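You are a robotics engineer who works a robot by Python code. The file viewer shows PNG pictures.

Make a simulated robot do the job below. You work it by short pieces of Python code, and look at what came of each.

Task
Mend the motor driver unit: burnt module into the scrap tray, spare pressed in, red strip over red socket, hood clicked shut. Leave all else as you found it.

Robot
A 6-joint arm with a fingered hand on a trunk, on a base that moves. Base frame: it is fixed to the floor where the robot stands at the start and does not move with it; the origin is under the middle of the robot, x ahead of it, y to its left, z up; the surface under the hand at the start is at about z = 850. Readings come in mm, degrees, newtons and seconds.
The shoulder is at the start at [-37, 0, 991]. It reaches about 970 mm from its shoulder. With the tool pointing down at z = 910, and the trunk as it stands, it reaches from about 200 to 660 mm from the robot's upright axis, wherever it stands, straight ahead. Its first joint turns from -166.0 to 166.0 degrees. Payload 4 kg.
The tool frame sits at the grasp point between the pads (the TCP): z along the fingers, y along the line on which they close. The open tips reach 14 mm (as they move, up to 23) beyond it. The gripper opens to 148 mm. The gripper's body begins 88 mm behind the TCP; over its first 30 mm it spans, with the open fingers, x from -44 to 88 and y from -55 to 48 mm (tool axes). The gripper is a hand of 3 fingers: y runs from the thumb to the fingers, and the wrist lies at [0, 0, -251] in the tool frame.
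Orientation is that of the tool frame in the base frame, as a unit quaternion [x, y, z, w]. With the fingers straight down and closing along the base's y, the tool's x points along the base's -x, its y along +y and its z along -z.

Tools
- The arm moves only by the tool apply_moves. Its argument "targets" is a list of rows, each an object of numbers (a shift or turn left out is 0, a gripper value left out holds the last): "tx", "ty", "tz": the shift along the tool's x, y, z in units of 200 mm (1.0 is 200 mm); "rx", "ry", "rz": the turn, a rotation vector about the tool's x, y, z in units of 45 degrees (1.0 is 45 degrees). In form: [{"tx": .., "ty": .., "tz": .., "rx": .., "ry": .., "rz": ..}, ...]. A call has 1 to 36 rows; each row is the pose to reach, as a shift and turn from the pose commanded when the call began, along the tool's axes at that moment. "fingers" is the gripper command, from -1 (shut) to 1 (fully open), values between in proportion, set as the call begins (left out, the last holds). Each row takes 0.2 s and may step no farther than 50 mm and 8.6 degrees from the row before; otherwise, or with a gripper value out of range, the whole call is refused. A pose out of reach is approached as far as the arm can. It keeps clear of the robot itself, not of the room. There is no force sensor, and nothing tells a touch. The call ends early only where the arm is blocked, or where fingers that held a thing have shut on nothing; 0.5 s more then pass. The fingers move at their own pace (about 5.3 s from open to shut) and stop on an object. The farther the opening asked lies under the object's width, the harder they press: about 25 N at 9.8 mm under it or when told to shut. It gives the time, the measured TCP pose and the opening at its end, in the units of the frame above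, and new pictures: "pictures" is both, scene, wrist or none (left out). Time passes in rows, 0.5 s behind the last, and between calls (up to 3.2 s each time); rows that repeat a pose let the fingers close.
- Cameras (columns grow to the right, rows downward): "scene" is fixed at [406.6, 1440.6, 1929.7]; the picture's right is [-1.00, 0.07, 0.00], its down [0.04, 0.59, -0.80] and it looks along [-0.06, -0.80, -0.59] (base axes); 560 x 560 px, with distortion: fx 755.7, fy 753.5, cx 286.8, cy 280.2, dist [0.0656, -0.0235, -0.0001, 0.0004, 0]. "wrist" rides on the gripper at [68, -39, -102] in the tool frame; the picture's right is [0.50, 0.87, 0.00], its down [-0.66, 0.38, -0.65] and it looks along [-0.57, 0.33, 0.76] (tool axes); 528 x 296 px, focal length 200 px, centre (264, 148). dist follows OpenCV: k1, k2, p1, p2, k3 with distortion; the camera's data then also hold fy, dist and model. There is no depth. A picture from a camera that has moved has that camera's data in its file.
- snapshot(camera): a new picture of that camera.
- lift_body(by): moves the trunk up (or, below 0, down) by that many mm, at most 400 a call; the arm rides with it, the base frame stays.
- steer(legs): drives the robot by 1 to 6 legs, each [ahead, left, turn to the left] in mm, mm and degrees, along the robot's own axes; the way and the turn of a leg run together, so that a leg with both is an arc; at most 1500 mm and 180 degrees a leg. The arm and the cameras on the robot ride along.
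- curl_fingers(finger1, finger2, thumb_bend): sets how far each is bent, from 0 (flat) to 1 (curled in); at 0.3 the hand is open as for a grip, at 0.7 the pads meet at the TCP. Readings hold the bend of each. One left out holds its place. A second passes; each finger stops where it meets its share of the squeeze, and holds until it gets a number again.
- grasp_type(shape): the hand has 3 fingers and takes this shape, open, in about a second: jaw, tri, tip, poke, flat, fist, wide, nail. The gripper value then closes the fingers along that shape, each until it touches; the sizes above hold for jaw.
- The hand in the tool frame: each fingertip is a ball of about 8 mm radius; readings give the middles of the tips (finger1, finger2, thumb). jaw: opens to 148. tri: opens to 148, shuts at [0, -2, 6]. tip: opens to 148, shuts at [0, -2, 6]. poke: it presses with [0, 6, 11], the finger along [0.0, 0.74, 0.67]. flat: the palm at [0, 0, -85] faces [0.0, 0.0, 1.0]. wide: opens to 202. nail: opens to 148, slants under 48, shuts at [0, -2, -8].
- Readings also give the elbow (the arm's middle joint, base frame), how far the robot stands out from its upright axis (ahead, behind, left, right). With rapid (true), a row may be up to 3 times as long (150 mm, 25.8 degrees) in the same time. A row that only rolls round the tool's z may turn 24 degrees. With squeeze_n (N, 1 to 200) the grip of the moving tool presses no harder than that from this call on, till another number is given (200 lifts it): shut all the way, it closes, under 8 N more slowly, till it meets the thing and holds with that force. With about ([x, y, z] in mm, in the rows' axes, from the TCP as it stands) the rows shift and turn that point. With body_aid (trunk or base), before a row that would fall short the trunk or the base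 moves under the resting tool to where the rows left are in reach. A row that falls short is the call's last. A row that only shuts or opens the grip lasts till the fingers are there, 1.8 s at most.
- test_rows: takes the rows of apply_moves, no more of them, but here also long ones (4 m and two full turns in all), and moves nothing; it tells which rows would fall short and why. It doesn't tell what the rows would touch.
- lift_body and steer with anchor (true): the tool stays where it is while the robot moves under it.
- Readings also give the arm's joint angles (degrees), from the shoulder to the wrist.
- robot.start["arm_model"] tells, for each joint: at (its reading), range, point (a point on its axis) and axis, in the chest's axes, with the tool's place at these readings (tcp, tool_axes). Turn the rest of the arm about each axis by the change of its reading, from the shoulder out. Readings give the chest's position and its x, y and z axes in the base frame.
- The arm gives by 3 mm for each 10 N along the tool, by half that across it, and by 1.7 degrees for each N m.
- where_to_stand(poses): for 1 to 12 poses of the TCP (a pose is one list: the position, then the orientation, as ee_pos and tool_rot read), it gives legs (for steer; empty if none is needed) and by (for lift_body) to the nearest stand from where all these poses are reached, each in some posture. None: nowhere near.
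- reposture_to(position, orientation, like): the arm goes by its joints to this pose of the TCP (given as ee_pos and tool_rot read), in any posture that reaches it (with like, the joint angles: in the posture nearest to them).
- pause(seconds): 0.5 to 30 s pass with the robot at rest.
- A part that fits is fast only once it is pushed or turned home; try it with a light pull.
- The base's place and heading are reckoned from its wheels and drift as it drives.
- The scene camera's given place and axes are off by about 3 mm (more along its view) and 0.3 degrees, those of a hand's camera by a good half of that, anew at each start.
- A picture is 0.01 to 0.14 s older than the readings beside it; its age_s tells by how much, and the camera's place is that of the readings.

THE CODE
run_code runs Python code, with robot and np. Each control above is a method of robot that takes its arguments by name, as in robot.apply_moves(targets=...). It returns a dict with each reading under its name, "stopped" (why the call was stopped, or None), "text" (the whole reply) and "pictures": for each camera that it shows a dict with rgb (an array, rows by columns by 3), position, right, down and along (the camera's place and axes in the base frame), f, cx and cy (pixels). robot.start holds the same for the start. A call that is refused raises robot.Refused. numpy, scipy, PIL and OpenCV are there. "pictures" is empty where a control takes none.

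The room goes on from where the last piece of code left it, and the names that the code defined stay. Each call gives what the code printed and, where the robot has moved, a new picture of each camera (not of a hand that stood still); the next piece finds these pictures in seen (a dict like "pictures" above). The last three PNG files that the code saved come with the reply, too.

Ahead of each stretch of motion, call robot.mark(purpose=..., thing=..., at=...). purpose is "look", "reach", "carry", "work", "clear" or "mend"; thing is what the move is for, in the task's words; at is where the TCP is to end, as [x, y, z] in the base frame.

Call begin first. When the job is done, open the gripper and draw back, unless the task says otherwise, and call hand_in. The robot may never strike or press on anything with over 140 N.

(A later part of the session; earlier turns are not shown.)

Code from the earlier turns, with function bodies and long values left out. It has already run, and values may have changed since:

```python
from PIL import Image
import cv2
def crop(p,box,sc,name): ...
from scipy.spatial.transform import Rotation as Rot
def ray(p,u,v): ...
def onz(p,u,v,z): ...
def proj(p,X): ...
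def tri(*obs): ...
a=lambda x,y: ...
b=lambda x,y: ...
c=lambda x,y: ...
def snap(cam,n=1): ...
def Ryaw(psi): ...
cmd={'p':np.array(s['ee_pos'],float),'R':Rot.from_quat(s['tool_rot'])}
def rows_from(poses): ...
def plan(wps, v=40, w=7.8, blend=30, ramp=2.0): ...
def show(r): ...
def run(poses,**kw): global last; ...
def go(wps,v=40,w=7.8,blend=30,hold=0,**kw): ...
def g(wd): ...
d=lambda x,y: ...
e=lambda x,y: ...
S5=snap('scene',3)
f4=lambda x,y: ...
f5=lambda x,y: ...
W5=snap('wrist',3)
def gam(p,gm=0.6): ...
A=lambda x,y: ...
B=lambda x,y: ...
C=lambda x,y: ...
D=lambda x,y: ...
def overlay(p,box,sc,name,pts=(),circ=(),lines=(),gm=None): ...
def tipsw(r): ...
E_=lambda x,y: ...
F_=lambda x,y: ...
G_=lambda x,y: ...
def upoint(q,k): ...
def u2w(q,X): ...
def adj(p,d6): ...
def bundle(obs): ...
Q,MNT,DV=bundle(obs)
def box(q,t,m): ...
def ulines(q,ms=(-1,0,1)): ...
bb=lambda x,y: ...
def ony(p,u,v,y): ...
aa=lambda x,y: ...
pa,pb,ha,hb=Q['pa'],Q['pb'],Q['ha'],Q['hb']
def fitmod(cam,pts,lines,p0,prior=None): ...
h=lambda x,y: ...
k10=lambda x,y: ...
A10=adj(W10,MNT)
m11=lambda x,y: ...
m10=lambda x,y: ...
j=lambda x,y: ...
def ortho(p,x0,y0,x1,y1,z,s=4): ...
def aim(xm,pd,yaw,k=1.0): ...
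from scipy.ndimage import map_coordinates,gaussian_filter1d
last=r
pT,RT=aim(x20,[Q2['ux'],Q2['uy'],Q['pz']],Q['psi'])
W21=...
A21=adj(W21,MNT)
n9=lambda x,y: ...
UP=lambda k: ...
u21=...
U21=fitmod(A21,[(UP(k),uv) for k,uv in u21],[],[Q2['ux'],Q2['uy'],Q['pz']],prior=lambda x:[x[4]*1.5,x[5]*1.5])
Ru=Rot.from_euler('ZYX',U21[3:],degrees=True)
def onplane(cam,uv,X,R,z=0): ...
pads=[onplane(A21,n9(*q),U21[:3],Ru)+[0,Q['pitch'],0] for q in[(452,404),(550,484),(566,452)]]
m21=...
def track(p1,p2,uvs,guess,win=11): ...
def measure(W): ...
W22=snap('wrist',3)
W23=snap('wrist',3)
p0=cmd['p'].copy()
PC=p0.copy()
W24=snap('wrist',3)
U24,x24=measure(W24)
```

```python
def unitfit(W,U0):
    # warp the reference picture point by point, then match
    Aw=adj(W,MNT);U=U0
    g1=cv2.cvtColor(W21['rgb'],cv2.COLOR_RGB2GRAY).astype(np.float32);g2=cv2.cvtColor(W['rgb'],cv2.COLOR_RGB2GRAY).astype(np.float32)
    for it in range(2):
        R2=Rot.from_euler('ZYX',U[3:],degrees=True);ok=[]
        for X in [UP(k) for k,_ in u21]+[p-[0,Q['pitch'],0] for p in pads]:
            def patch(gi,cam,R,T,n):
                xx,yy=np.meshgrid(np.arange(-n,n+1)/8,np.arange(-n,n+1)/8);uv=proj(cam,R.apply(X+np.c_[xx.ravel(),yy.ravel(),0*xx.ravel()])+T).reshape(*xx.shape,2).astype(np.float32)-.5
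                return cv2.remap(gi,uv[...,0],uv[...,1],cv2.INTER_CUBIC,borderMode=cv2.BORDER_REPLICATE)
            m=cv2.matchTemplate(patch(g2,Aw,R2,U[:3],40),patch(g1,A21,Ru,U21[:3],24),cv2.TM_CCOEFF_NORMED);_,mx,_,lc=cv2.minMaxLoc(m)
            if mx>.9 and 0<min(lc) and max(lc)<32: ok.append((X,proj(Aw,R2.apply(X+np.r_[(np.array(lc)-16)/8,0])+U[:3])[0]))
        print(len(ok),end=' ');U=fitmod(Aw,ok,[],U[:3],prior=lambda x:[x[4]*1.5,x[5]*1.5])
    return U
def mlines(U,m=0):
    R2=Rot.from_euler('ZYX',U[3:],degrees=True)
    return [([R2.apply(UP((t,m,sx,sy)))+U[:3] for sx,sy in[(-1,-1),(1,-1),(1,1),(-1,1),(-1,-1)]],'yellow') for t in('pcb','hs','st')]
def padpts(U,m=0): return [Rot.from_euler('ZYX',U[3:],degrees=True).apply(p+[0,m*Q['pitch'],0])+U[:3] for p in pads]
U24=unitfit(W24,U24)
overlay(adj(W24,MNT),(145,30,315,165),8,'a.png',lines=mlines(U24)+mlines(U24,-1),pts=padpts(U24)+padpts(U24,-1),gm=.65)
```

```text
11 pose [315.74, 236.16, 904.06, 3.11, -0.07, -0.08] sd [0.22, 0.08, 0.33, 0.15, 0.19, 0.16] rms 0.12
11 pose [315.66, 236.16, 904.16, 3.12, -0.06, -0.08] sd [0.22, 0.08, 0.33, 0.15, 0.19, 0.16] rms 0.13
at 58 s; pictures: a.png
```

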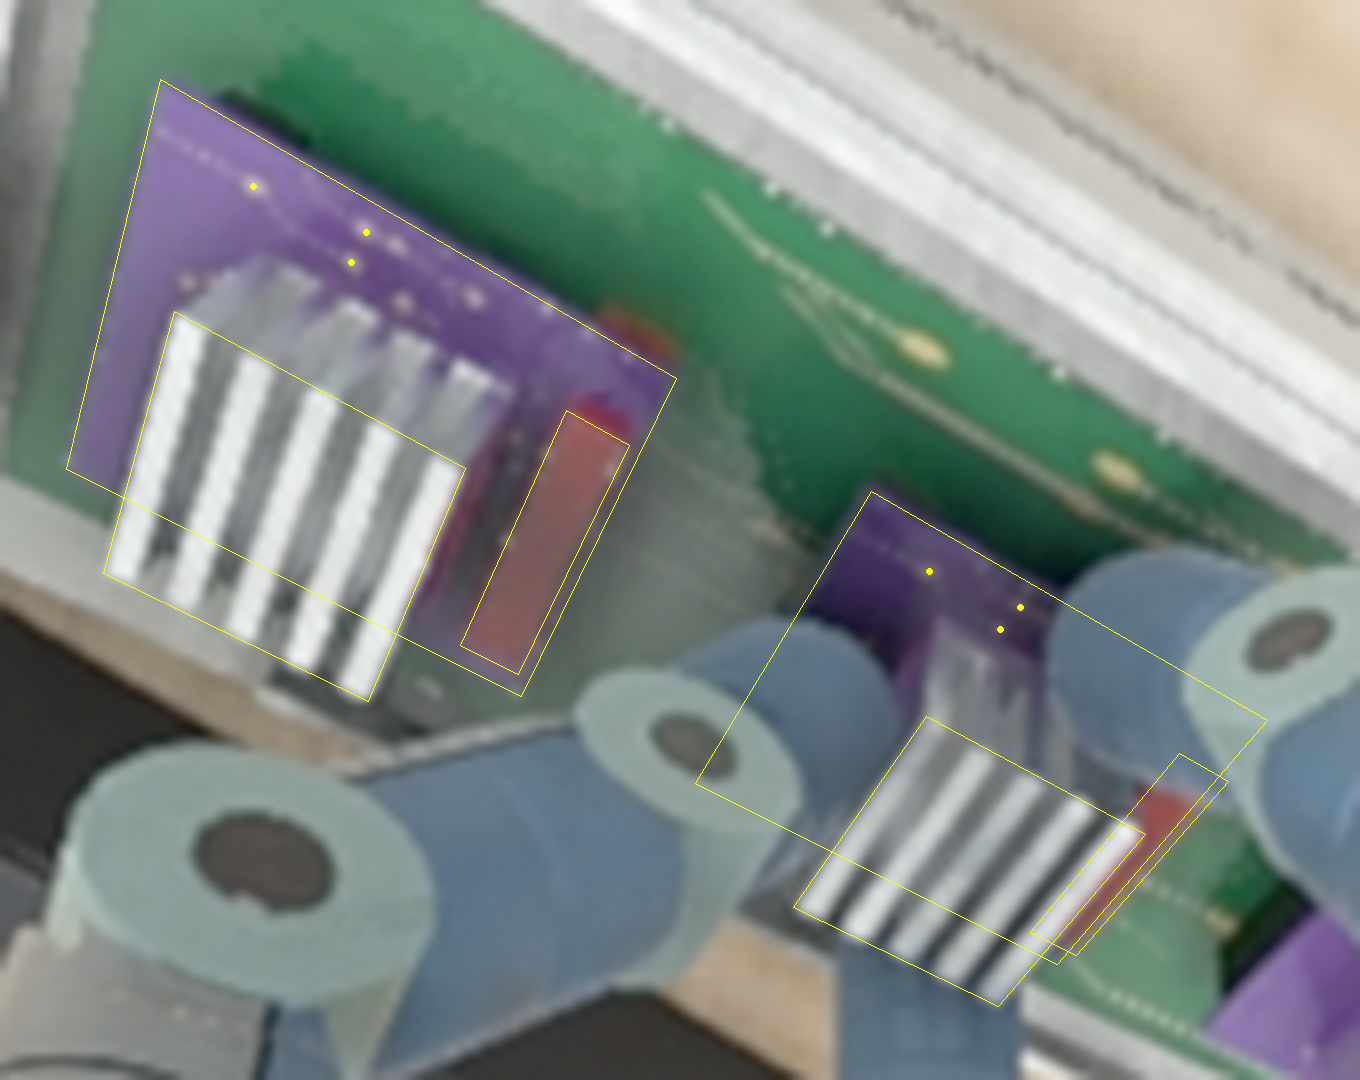

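```python
robot.mark(purpose='work',thing='spare module',at=[314,232,926])
r=run([(np.r_[PC[:2],z],RT) for z in(920.5,923.5,925,926)]);r25=last;W25=snap('wrist',3)
U25=unitfit(W25,U24)
overlay(adj(W25,MNT),(145,30,315,165),8,'a.png',lines=mlines(U25)+mlines(U25,-1),pts=padpts(U25)+padpts(U25,-1),gm=.65)
```

```text
stopped None t 59.3 pos [314.6, 232.4, 925.7] cmd [312.5 231.3 926. ] rot(zyx) [3.81, -0.68, -3.81] w 14.6 bend [0.61, 0.61, 0.67]
  tips [[18.3, 9.0, 11.1], [-19.6, 9.7, 11.9], [-1.1, -13.6, 5.7]] joints [-55.1, 18.2, 0.0, 111.0, -14.7, 48.5, -28.8] base [66.9, -120.4, -0.3] chest [2.9, -116.5, 1071.6]
11 pose [315.9, 234.75, 903.4, 3.09, -0.09, -0.03] sd [0.22, 0.08, 0.34, 0.15, 0.19, 0.17] rms 0.14
12 pose [316.02, 234.69, 903.13, 3.05, -0.12, -0.08] sd [0.19, 0.07, 0.3, 0.14, 0.19, 0.16] rms 0.17
at 59 s; pictures: scene, wrist, a.png
```

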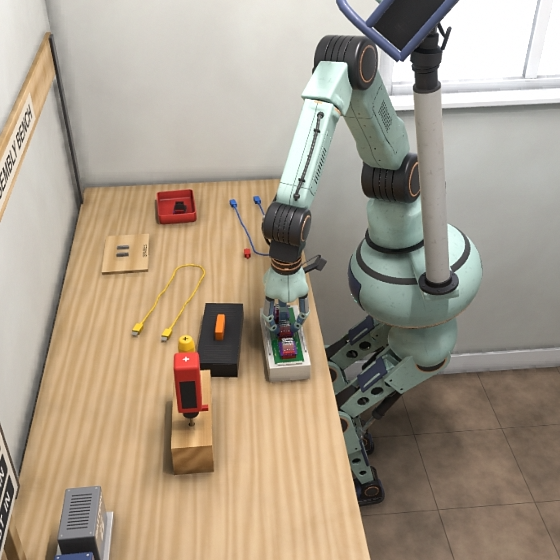

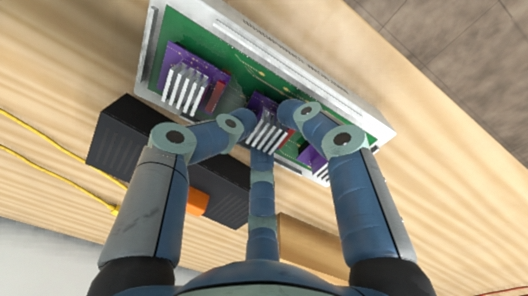

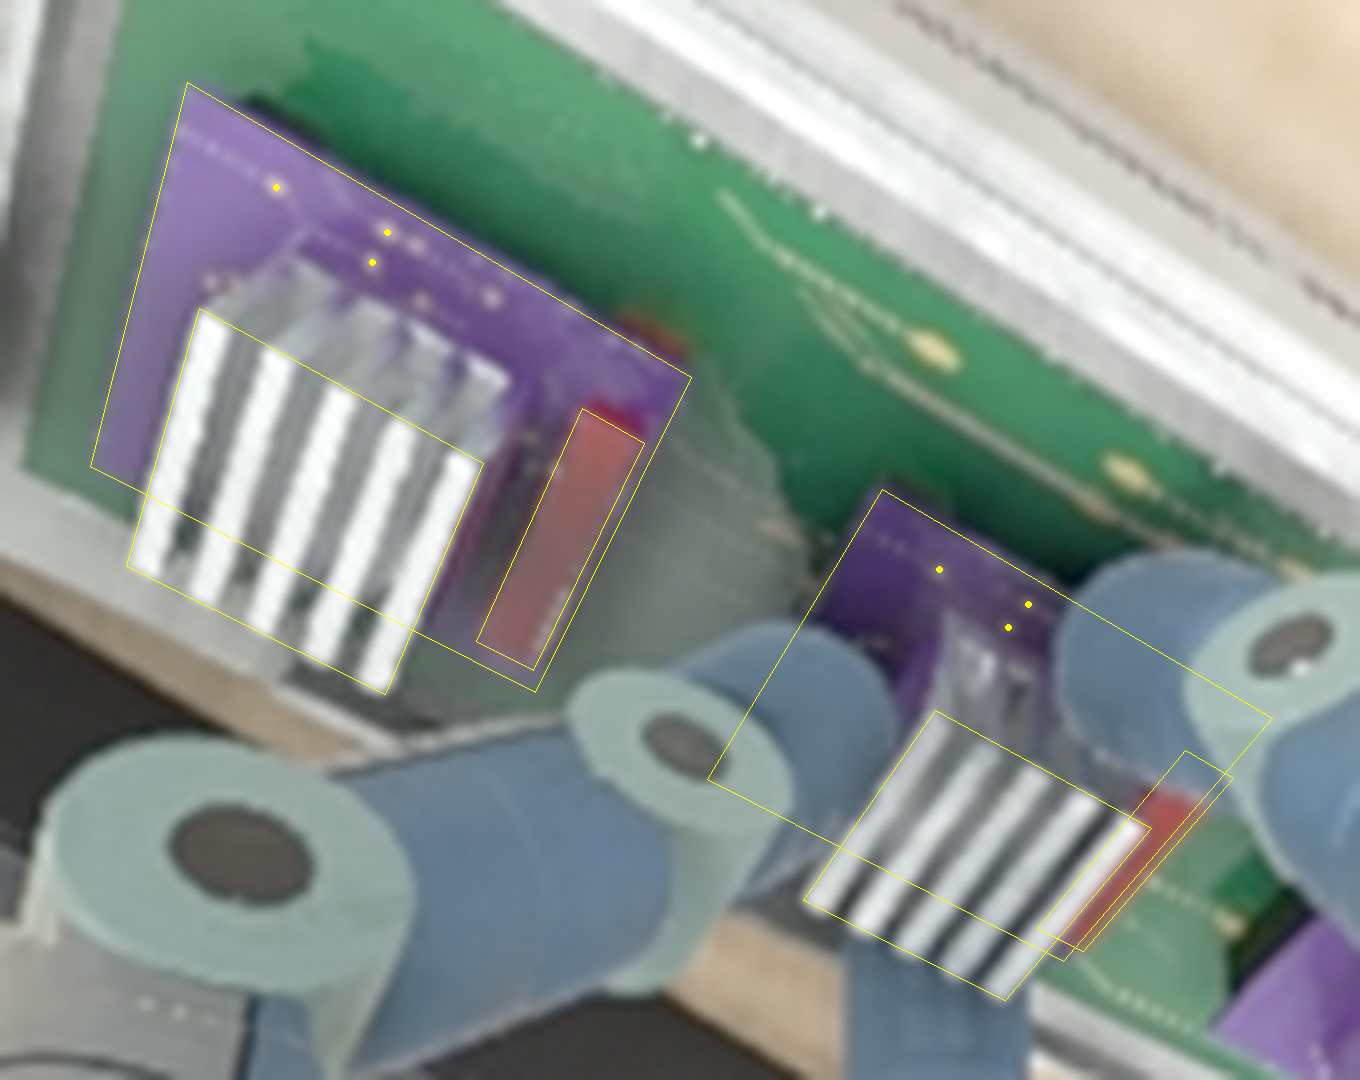

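```python
r=run([(np.r_[PC[:2],927.5],RT)]);r26=last;W26=snap('wrist',3)
U26=unitfit(W26,U25);print('hand over seat',r26['ee_pos'][2]-U26[2],'free would be 24.3')
overlay(adj(W26,MNT),(145,30,315,165),8,'a.png',lines=mlines(U26)+mlines(U26,-1),pts=padpts(U26)+padpts(U26,-1),gm=.65)
# hood on the bench, from pictures taken after the step
A21s=A21
E=np.array([onz(A21s,120+65/5,428/5,888.5),onz(A21s,236,219.5,888.5)]);print(E)
print([onz(A10,*h(*q),909) for q in[(800,768),(1035,925),(945,1015),(708,860)]],onz(A10,*h(388,40),888.5),onz(A10,318.5,176,888.5))
Image.fromarray(np.hstack([ortho(p,395,90,510,320,z,4) for p,z in((A10,909),(A21,909),(adj(W5,MNT),888.5))])).save('b.png')
```

```text
stopped None t 60.0 pos [314.7, 232.6, 926.1] cmd [312.5 231.3 927.5] rot(zyx) [3.81, -0.68, -3.81] w 15.0 bend [0.61, 0.61, 0.67]
  tips [[17.7, 8.8, 12.6], [-17.6, 9.8, 11.7], [-1.1, -13.6, 5.7]] joints [-55.2, 18.2, 0.0, 110.9, -14.7, 48.7, -28.8] base [66.9, -120.5, -0.3] chest [2.9, -116.6, 1071.6]
11 pose [316.16, 234.74, 903.37, 2.95, -0.02, -0.03] sd [0.22, 0.08, 0.34, 0.15, 0.19, 0.17] rms 0.19
11 pose [316.1, 234.74, 903.31, 3.02, 0.02, -0.03] sd [0.22, 0.08, 0.34, 0.15, 0.19, 0.17] rms 0.19
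hand over seat 22.789773063143684 free would be 24.3
[[368.2 134.1 888.5]
 [494.1 301.7 888.5]]
[array([438.8, 201.7, 909. ]), array([442.4, 241.7, 909. ]), array([460.2, 242.7, 909. ]), array([455.9, 201.3, 909. ])] [398.8 118.9 888.5] [495.4 301.  888.5]
at 60 s; pictures: scene, wrist, a.png, b.png
```

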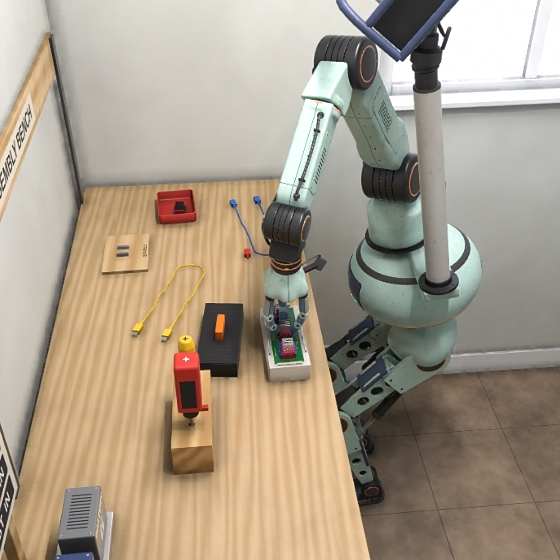

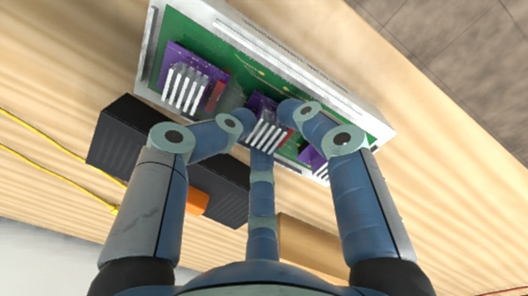

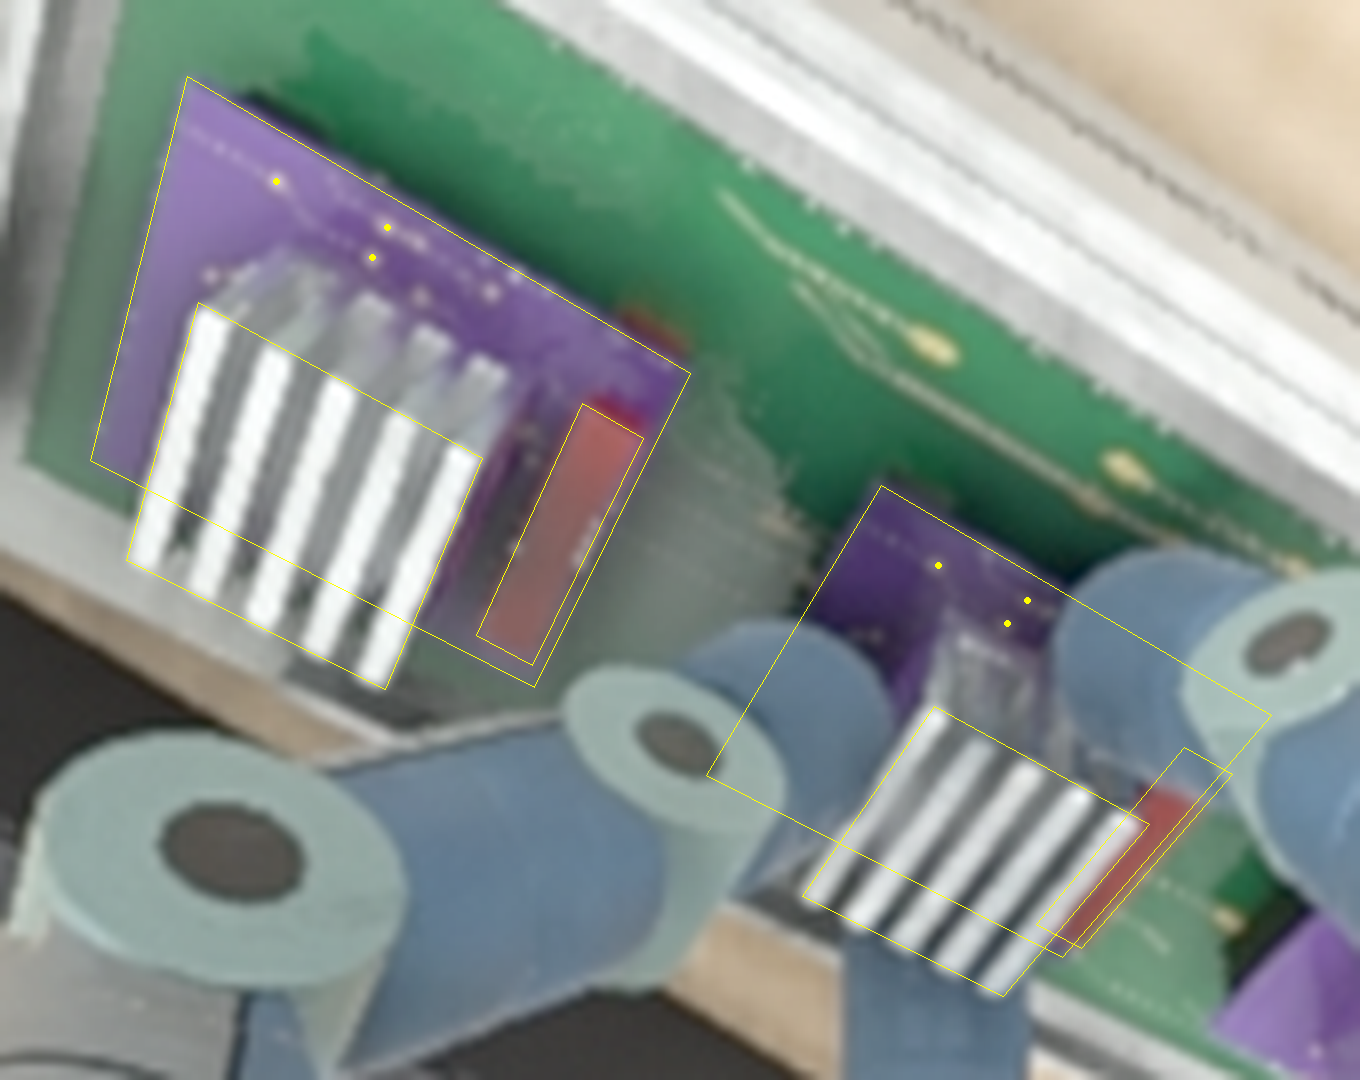

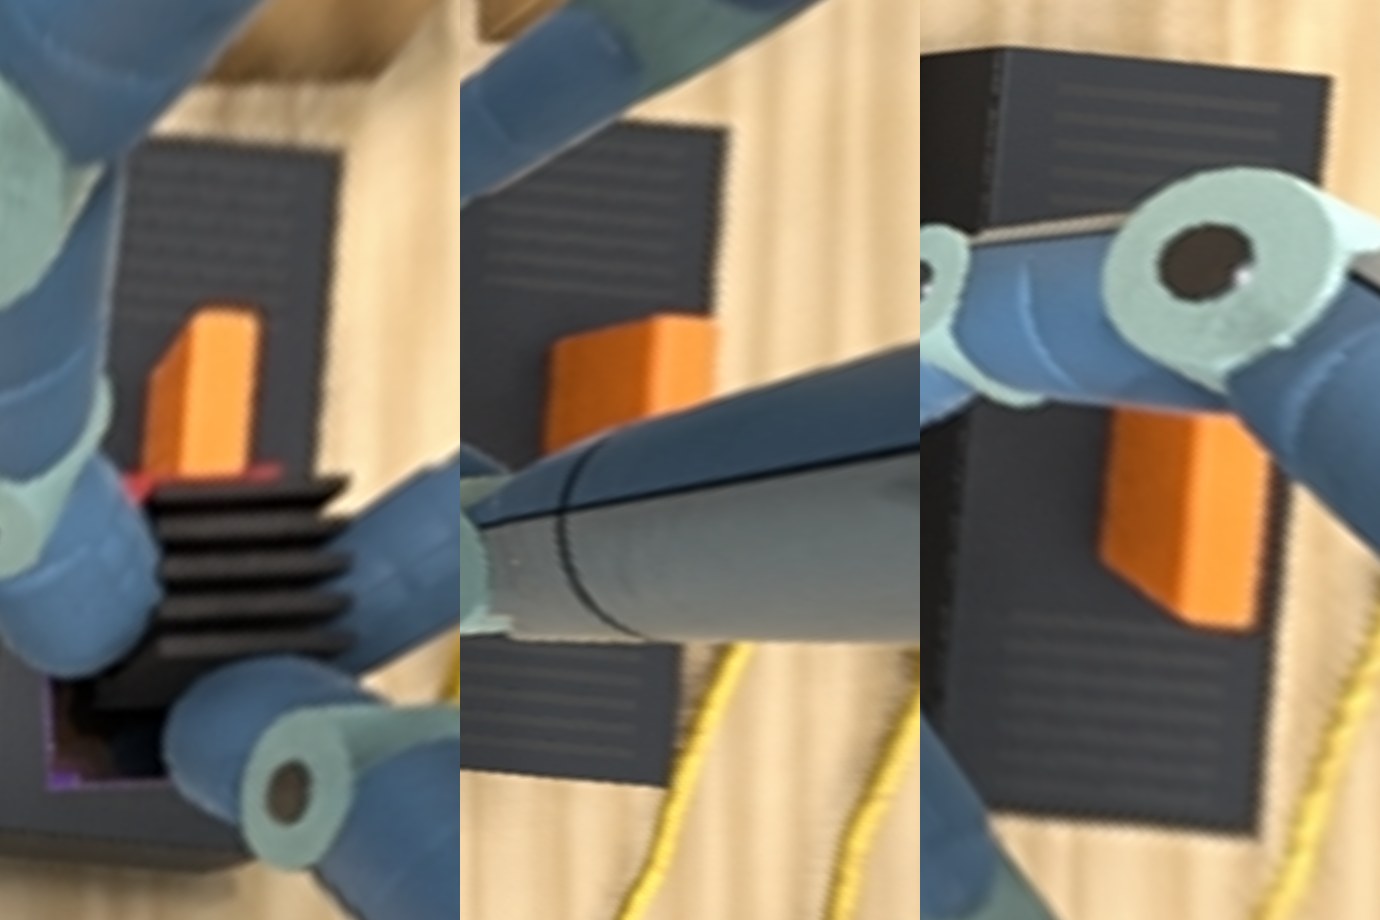

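```python
robot.mark(purpose='clear',thing='spare module',at=[314,232,955])
r=run([(np.r_[PC[:2],925.],RT)]*3,fingers=g(36))
RH2=Ryaw(-5.0);HC=np.array([447.7,211,888.5]);HG2=HC+RH2.apply([0,-10,0])+[0,0,19.5]
robot.mark(purpose='reach',thing='hood handle',at=HG2.tolist())
r=go([(np.r_[PC[:2],962.],RT),(HG2+[-1,-1,48],RH2),(HG2+[-1,-1,24],RH2)],v=28,blend=20,fingers=g(56))
r27=last;W27=snap('wrist',3);S27=snap('scene',3)
crop(gam(W27,.8),(100,0,440,220),4,'a.png');crop(S27,(250,295,320,390),12,'b.png')
```

```text
stopped None t 61.1 pos [315.9, 233.7, 926.1] cmd [312.5 231.3 925. ] rot(zyx) [3.81, -0.8, -3.47] w 37.8 bend [0.59, 0.59, 0.6]
  tips [[25.0, 13.4, 5.7], [-23.3, 14.6, 7.0], [-0.6, -27.3, 5.7]] joints [-55.2, 18.2, 0.0, 110.9, -14.7, 48.5, -28.9] base [66.9, -120.4, -0.3] chest [2.8, -116.6, 1071.7]
stopped None t 63.3 pos [447.4, 200.4, 932.6] cmd [445.8 200.  932. ] rot(zyx) [-5.5, -0.11, 0.12] w 55.0 bend [0.55, 0.54, 0.55]
  tips [[31.1, 18.0, 6.6], [-30.8, 18.2, 5.5], [0.0, -36.1, 6.1]] joints [-39.3, 23.4, 0.0, 97.1, -7.9, 51.9, -41.0] base [66.9, -120.4, -0.3] chest [2.9, -116.5, 1071.7]
at 63 s; pictures: scene, wrist, a.png, b.png
```

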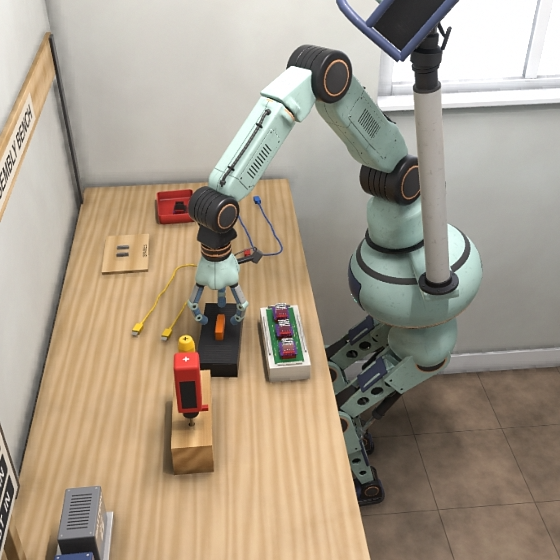

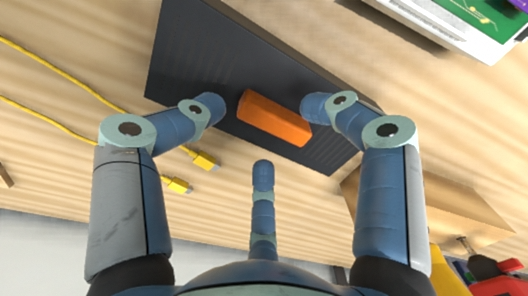

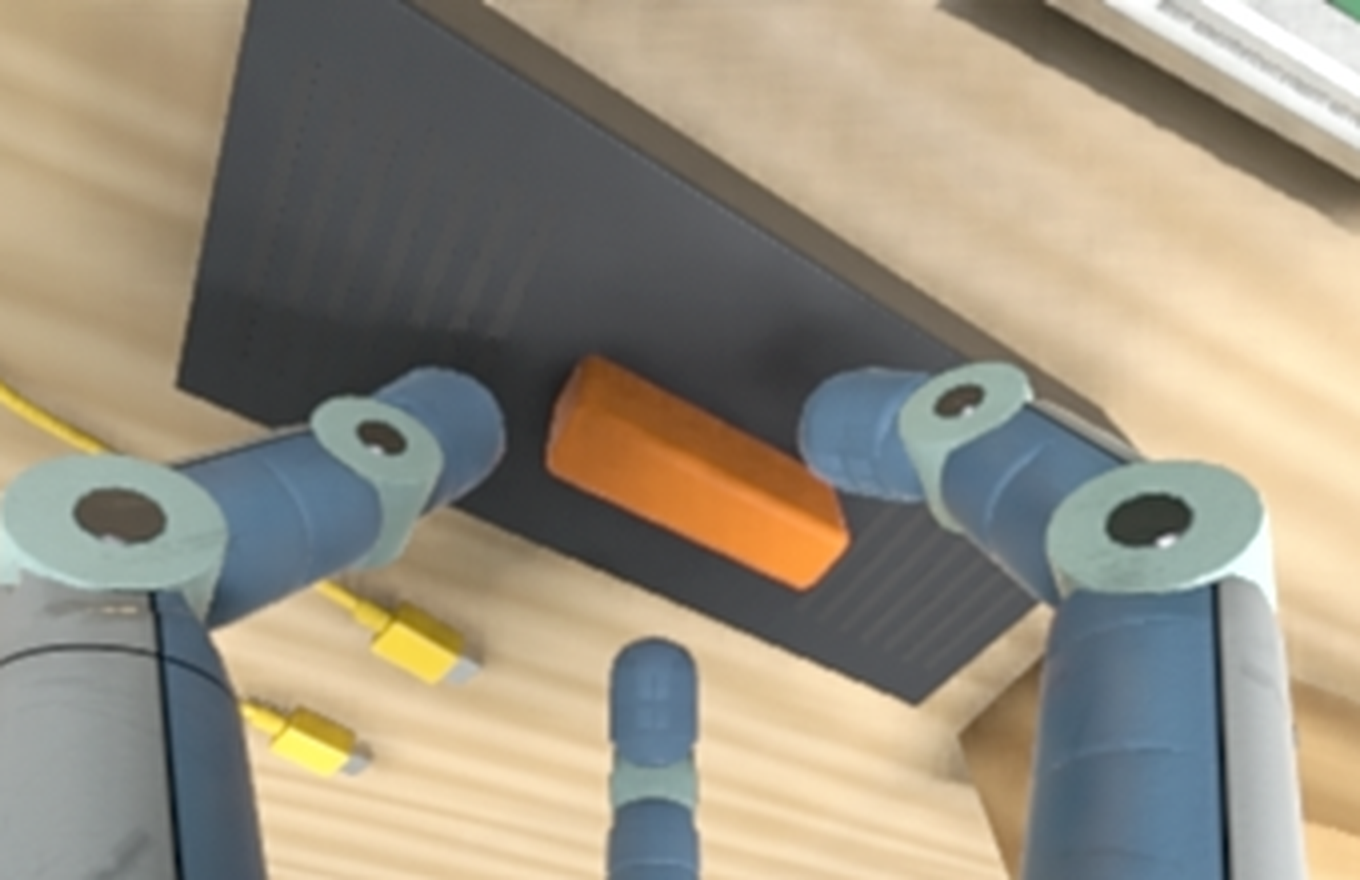

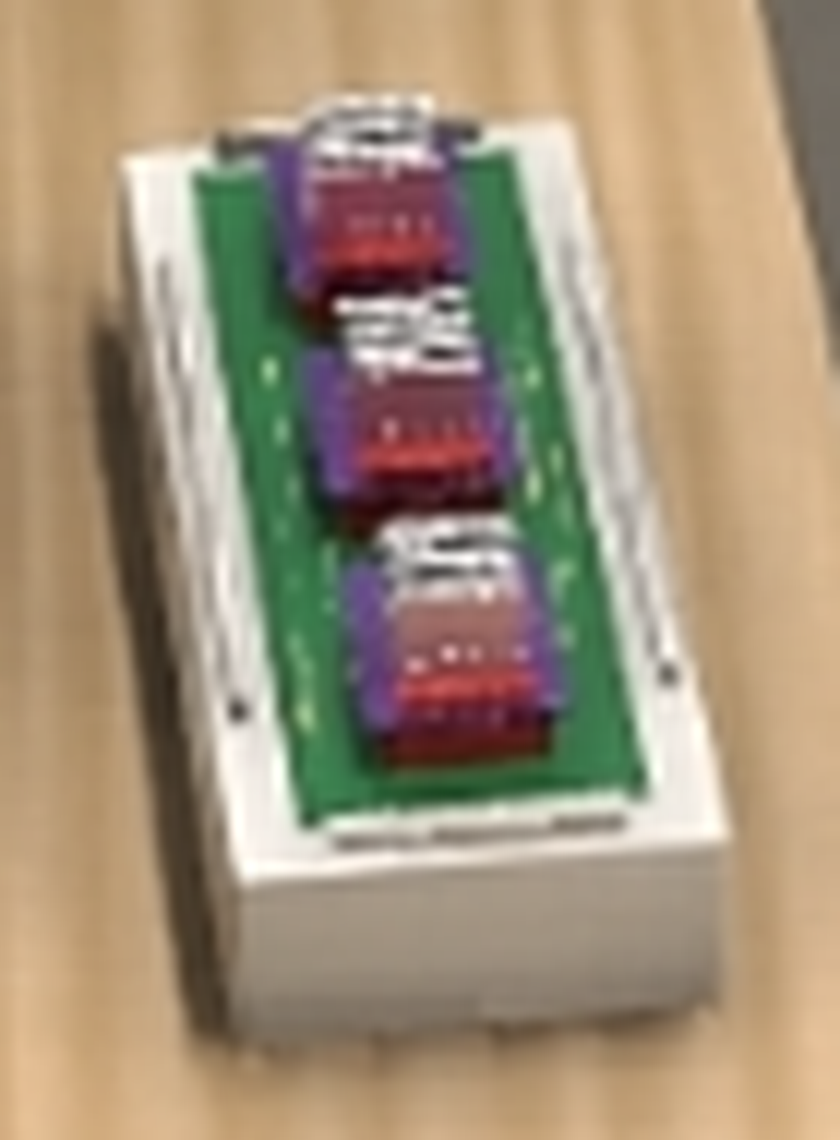

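```python
def redc(S):
    a_=S['rgb'][329:337,278:293].astype(float);w=np.clip(a_[...,0]-a_[...,1]-90,0,None);yy,xx=np.mgrid[:8,:15];return (w*xx).sum()/w.sum(),(w*yy).sum()/w.sum()
print('strip px before/after',redc(S5),redc(S27))
ba,bb_=Q['ba'],Q['bb']
def edgepts(cam,x,segs,rng=5,need=45):
    R=Rot.from_euler('ZYX',x[3:],degrees=True);im=cam['rgb'].astype(float);out=[]
    for X1,X2 in segs:
        X1,X2=np.array(X1,float),np.array(X2,float);u1,u2=proj(cam,R.apply([X1,X2])+x[:3]);t=(u2-u1)/np.linalg.norm(u2-u1);n=np.array([-t[1],t[0]])
        if n@(proj(cam,x[:3])[0]-u1)>0:n=-n
        for f_ in np.linspace(.05,.95,24):
            uv=proj(cam,R.apply(X1+f_*(X2-X1))+x[:3])[0]
            if not(8<uv[0]<520 and 8<uv[1]<288):continue
            ss=np.arange(-rng-3,rng+3.01,.1);P=uv+np.outer(ss,n);c_=np.stack([map_coordinates(im[...,k],[P[:,1]-.5,P[:,0]-.5],order=1) for k in range(3)],1)
            gr_=gaussian_filter1d(c_[:,0],7,order=1);i=30+np.argmax(gr_[30:-30]);ins,outs=c_[i-25],c_[i+25]
            if outs[0]-ins[0]>need and outs[0]>outs[2]+15 and ins[2]-ins[0]<14 and ins[0]<115: out.append((X1,X2,P[i]))
    return out
HSEG=[((-ba,-bb_,0),(ba,-bb_,0)),((ba,-bb_,0),(ba,bb_,0)),((ba,bb_,0),(-ba,bb_,0)),((-ba,-bb_,-38),(-ba,bb_,-38))]
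def hlines(x,col='yellow',zs=(0,-38)):
    R=Rot.from_euler('ZYX',x[3:],degrees=True);return [(R.apply([(-ba,-bb_,z),(ba,-bb_,z),(ba,bb_,z),(-ba,bb_,z),(-ba,-bb_,z)])+x[:3],col) for z in zs]
A27=adj(W27,MNT);xh=np.r_[HC,-5.2,0,0]
for it in range(2):
    L=edgepts(A27,xh,HSEG);print(len(L));xh=fitmod(A27,[],L,xh[:3],prior=lambda x:[x[4]*3,x[5]*3])
overlay(A27,(100,0,440,220),4,'a.png',lines=hlines(xh),gm=.8)
Rh=Rot.from_euler('ZYX',xh[3:],degrees=True)
print([onplane(A27,(100+u/4,v/4),xh[:3],Rh,z) for u,v,z in[(588,350,0),(543,468,20),(808,594,20),(852,542,20)]])
```

```text
strip px before/after (np.float64(4.958333333333333), np.float64(4.0)) (np.float64(6.664383561643835), np.float64(3.328767123287671))
71
pose [449.71, 210.24, 887.02, -5.18, 0.03, 0.04] sd [0.08, 0.09, 0.12, 0.07, 0.11, 0.1] rms 0.1
73
pose [449.7, 210.26, 887.06, -5.16, 0.03, -0.0] sd [0.08, 0.09, 0.12, 0.07, 0.11, 0.09] rms 0.13
[array([ -6.5, -29. ,   0. ]), array([  9.4, -28.9,  20. ]), array([10.1, 32.3, 20. ]), array([-5.3, 31.6, 20. ])]
at 63 s; pictures: a.png
```

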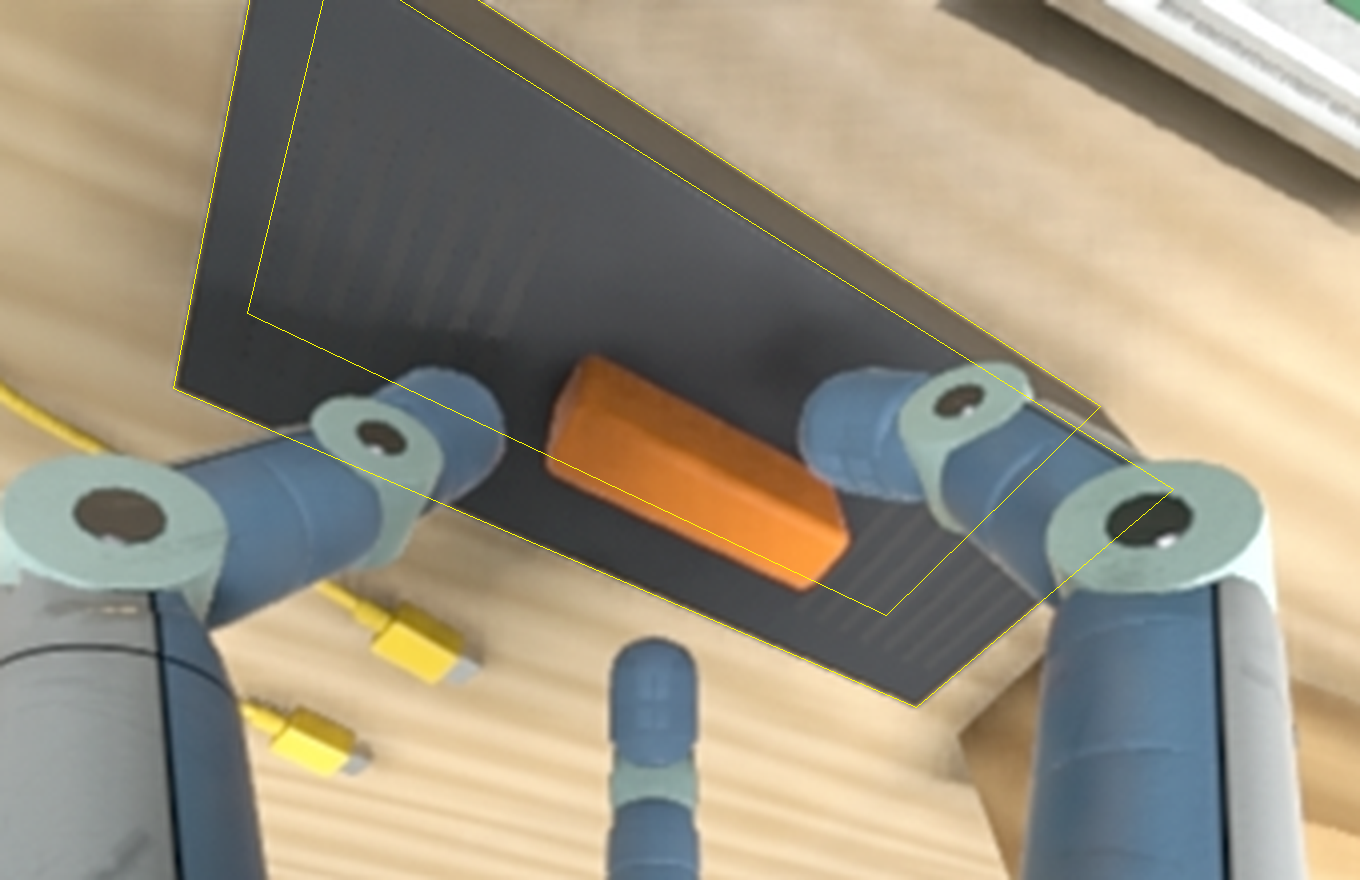

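```python
for S in(S5,S27):
    a_=S['rgb'][328:340,282:289].astype(float);print((a_[...,0]-a_[...,1]).mean(1))
RH2=Ryaw(-4.8);HG2=xh[:3]+RH2.apply([0,-10,0])+[0,0,21.5]
err=np.array(r27['ee_pos'])-cmd['p']
r=run([(HG2-err+[0,0,z],RH2) for z in(20,13,7,2.5,0)]);print(np.array(r['ee_pos'])-HG2)
r=robot.curl_fingers(finger1=.7,finger2=.7,thumb_bend=.613);last=r;show(r);r28=r
print(Rh.inv().apply(tipsw(r)-xh[:3]))
W28=snap('wrist',2);crop(gam(W28,.8),(100,0,440,220),4,'a.png')
```

```text
[ 6.   6.9 15.  39.9 76.6 92.7 75.6 51.1 37.6 27.3 14.6  6. ]
[ 50.6  52.9  60.7  82.4 102.9  95.7  67.1  45.4  37.1  29.3  17.4   7.7]
stopped None t 64.5 pos [448.6, 200.8, 908.7] cmd [447.3 199.9 908. ] rot(zyx) [-5.39, -0.22, 0.13] w 55.0 bend [0.55, 0.54, 0.55]
  tips [[31.1, 18.0, 6.6], [-30.8, 18.2, 5.5], [0.0, -36.1, 6.1]] joints [-38.9, 25.6, 0.0, 97.9, -8.2, 48.8, -40.8] base [66.9, -120.4, -0.3] chest [2.8, -116.5, 1071.7]
[-0.3  0.5  0.1]
stopped None t 65.8 pos [448.6, 201.0, 908.8] cmd [447.3 199.9 908. ] rot(zyx) [-5.39, -0.22, 0.13] w 19.3 bend [0.65, 0.66, 0.61]
  tips [[14.3, 5.7, 7.9], [-12.8, 6.7, 8.2], [0.2, -24.6, 5.9]] joints [-38.9, 25.6, 0.0, 97.9, -8.2, 48.8, -40.9] base [66.9, -120.4, -0.3] chest [2.8, -116.5, 1071.7]
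[[-14.5  -3.6  13.8]
 [ 12.6  -2.7  13.6]
 [ -0.5 -33.9  15.8]]
at 66 s; pictures: scene, wrist, a.png
```

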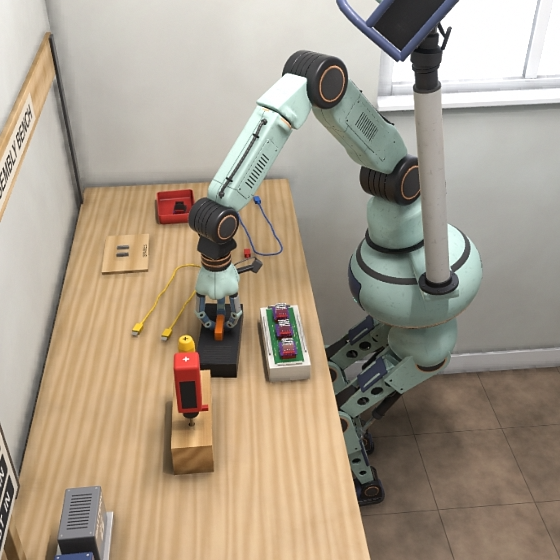

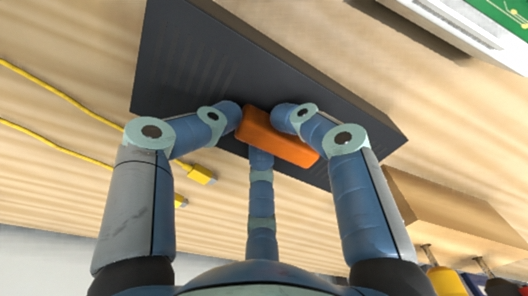

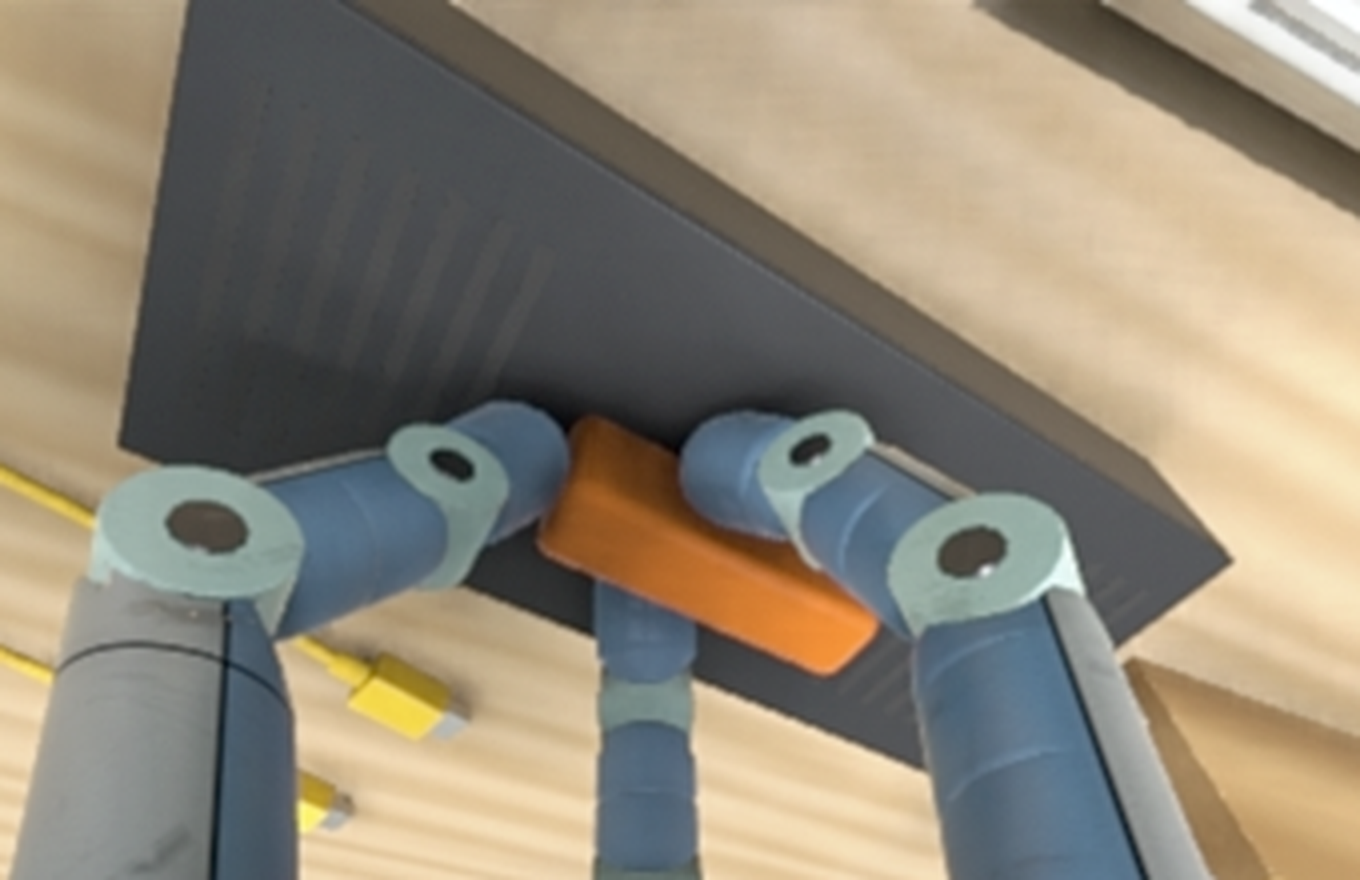

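```python
A28=adj(W28,MNT);xh2=xh.copy()
for it in range(2):
    L=edgepts(A28,xh2,HSEG);xh2=fitmod(A28,[],L,xh2[:3],prior=lambda x:[x[4]*3,x[5]*3])
HT=np.array([315.6,235.1,927.2])
err=np.array(r28['ee_pos'])-cmd['p']
pT,RT=aim(xh2,HT,3.0,k=0);pT=pT+err-[1.8,1.3,.6];print(pT)
robot.mark(purpose='carry',thing='hood',at=pT.tolist())
ps=plan([(cmd['p']+[0,0,98],RH2),(pT+[0,0,58],RT),(pT+[0,0,21],RT)],v=22,blend=18)+[(pT+[0,0,15],RT)]
t=robot.test_rows(targets=rows_from(ps))['text'];print(len(ps),t)
if t.startswith('every'):
    r=run(ps);r29=last;W29=snap('wrist',3);S29=snap('scene',3)
    A29=adj(W29,MNT)
    overlay(A29,(100,0,440,220),4,'a.png',lines=hlines(np.r_[HT,3,0,0],'red',(-38,-77)),gm=.8);crop(S29,(245,275,325,390),10,'b.png')
```

```text
pose [450.27, 211.09, 886.43, -5.46, 0.1, 0.05] sd [0.09, 0.11, 0.12, 0.06, 0.11, 0.1] rms 0.12
pose [450.28, 211.12, 886.45, -5.47, 0.1, 0.03] sd [0.09, 0.11, 0.12, 0.06, 0.11, 0.1] rms 0.13
[313.8 223.4 949. ]
15 every row is in reach
fingertips at the last pose, as now bent (base frame): [[301.0, 230.0, 957.0], [328.0, 232.0, 957.0], [317.0, 200.0, 959.0]]
stopped None t 69.3 pos [316.0, 224.9, 965.1] cmd [313.8 223.4 964. ] rot(zyx) [3.09, -0.12, 0.11] w 19.3 bend [0.65, 0.65, 0.6]
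  tips [[14.0, 6.0, 9.5], [-12.7, 4.4, 9.2], [0.5, -24.7, 4.5]] joints [-53.4, 12.3, 0.0, 111.9, -10.1, 50.2, -33.8] base [66.9, -120.4, -0.3] chest [2.8, -116.6, 1071.7]
at 69 s; pictures: scene, wrist, a.png, b.png
```

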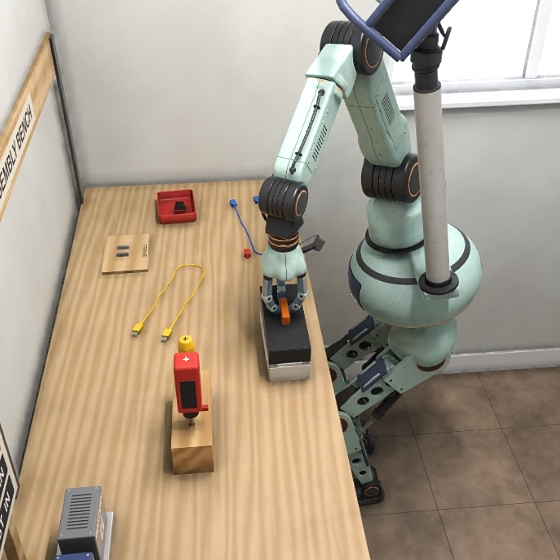

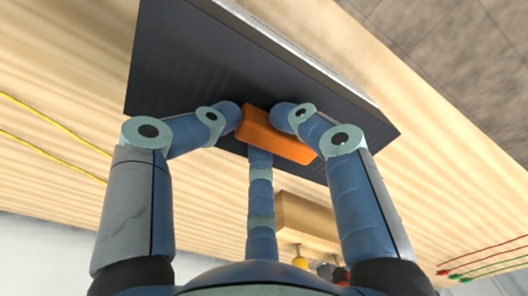

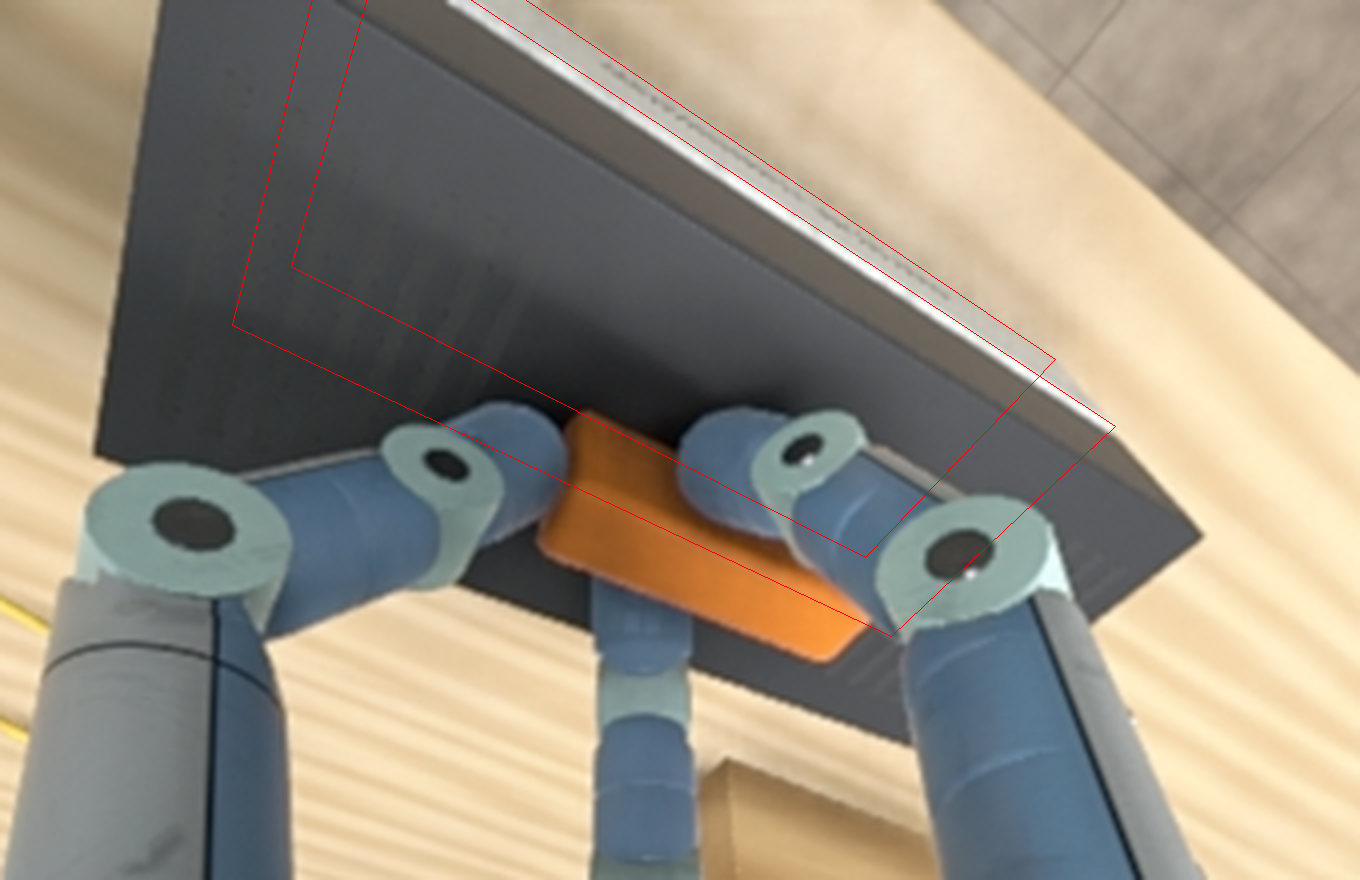

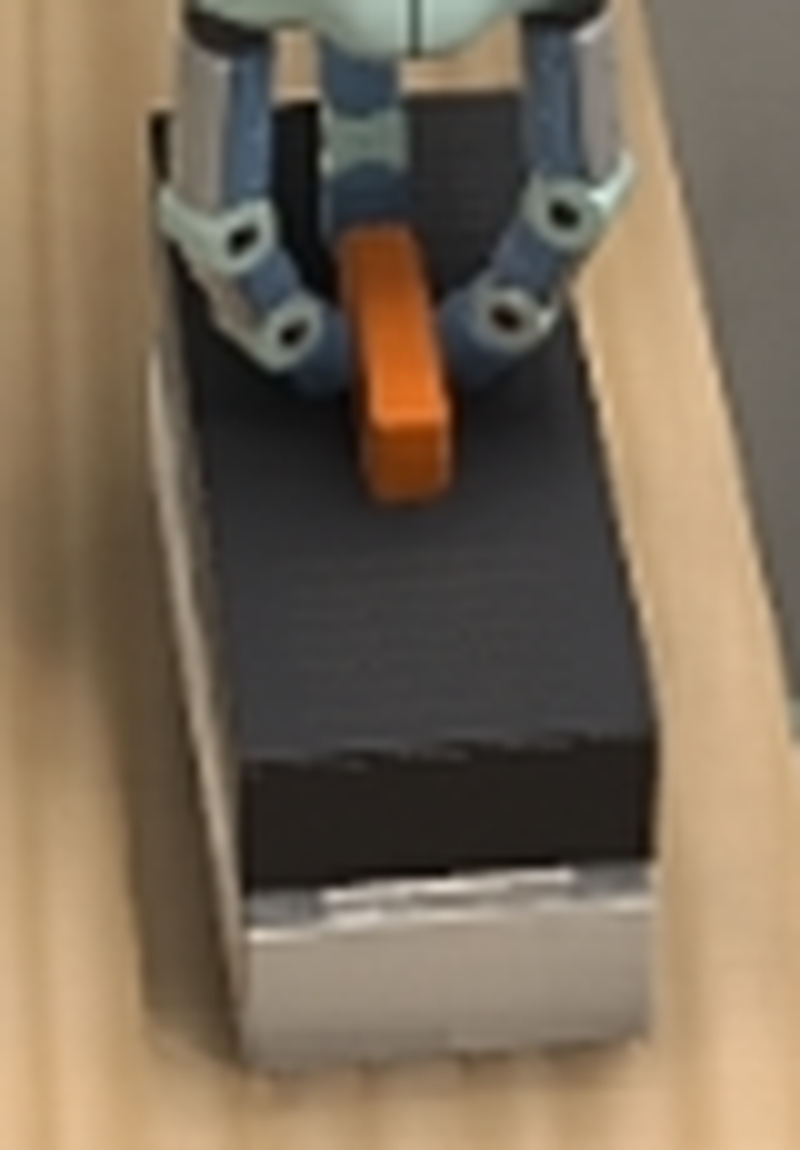

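```python
def edgepts2(cam,x,rng=4):
    L=edgepts(cam,x,HSEG[:3],rng)
    c2=dict(cam);im=cam['rgb'].copy();im[...,2]=(im[...,2]*.8).astype(np.uint8);c2['rgb']=im
    return L+edgepts(c2,x,HSEG[3:],rng)
w4=lambda u,v:np.array([100+u/4,v/4])
xh3=fitmod(A29,[((ba,-bb_,0),w4(93,455)),((-ba,bb_,0),w4(1205,537))],[(*HSEG[0],w4(160,0)),(*HSEG[1],w4(910,747)),(*HSEG[1],w4(470,590)),(*HSEG[2],w4(1095,622)),(*HSEG[3],w4(445,5)),(*HSEG[3],w4(1100,428)),((-ba,-bb_,0),(-ba,bb_,0),w4(330,0))],HT+[0,0,15])
for it in range(2):
    L=edgepts2(A29,xh3);print(len(L));xh3=fitmod(A29,[],L,xh3[:3])
print('check of method on the bench:',end=' ');fitmod(A28,[],edgepts2(A28,xh2),xh2[:3])
overlay(A29,(300,60,420,165),10,'a.png',lines=hlines(xh3),gm=1.)
overlay(A29,(170,0,300,70),10,'b.png',lines=hlines(xh3),gm=1.)
```

```text
pose [316.1, 234.03, 940.12, 2.72, 0.36, -3.69] sd [0.13, 0.19, 0.2, 0.11, 0.25, 0.21] rms 0.24
63
pose [316.12, 234.67, 940.83, 2.37, 1.09, -4.51] sd [0.19, 0.18, 0.16, 0.11, 0.34, 0.23] rms 0.2
62
pose [316.17, 234.29, 940.45, 2.43, 1.03, -4.09] sd [0.19, 0.21, 0.19, 0.11, 0.34, 0.26] rms 0.09
check of method on the bench: pose [450.67, 211.14, 886.38, -5.58, 0.76, -0.14] sd [0.18, 0.22, 0.19, 0.09, 0.31, 0.26] rms 0.08
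at 69 s; pictures: a.png, b.png
```

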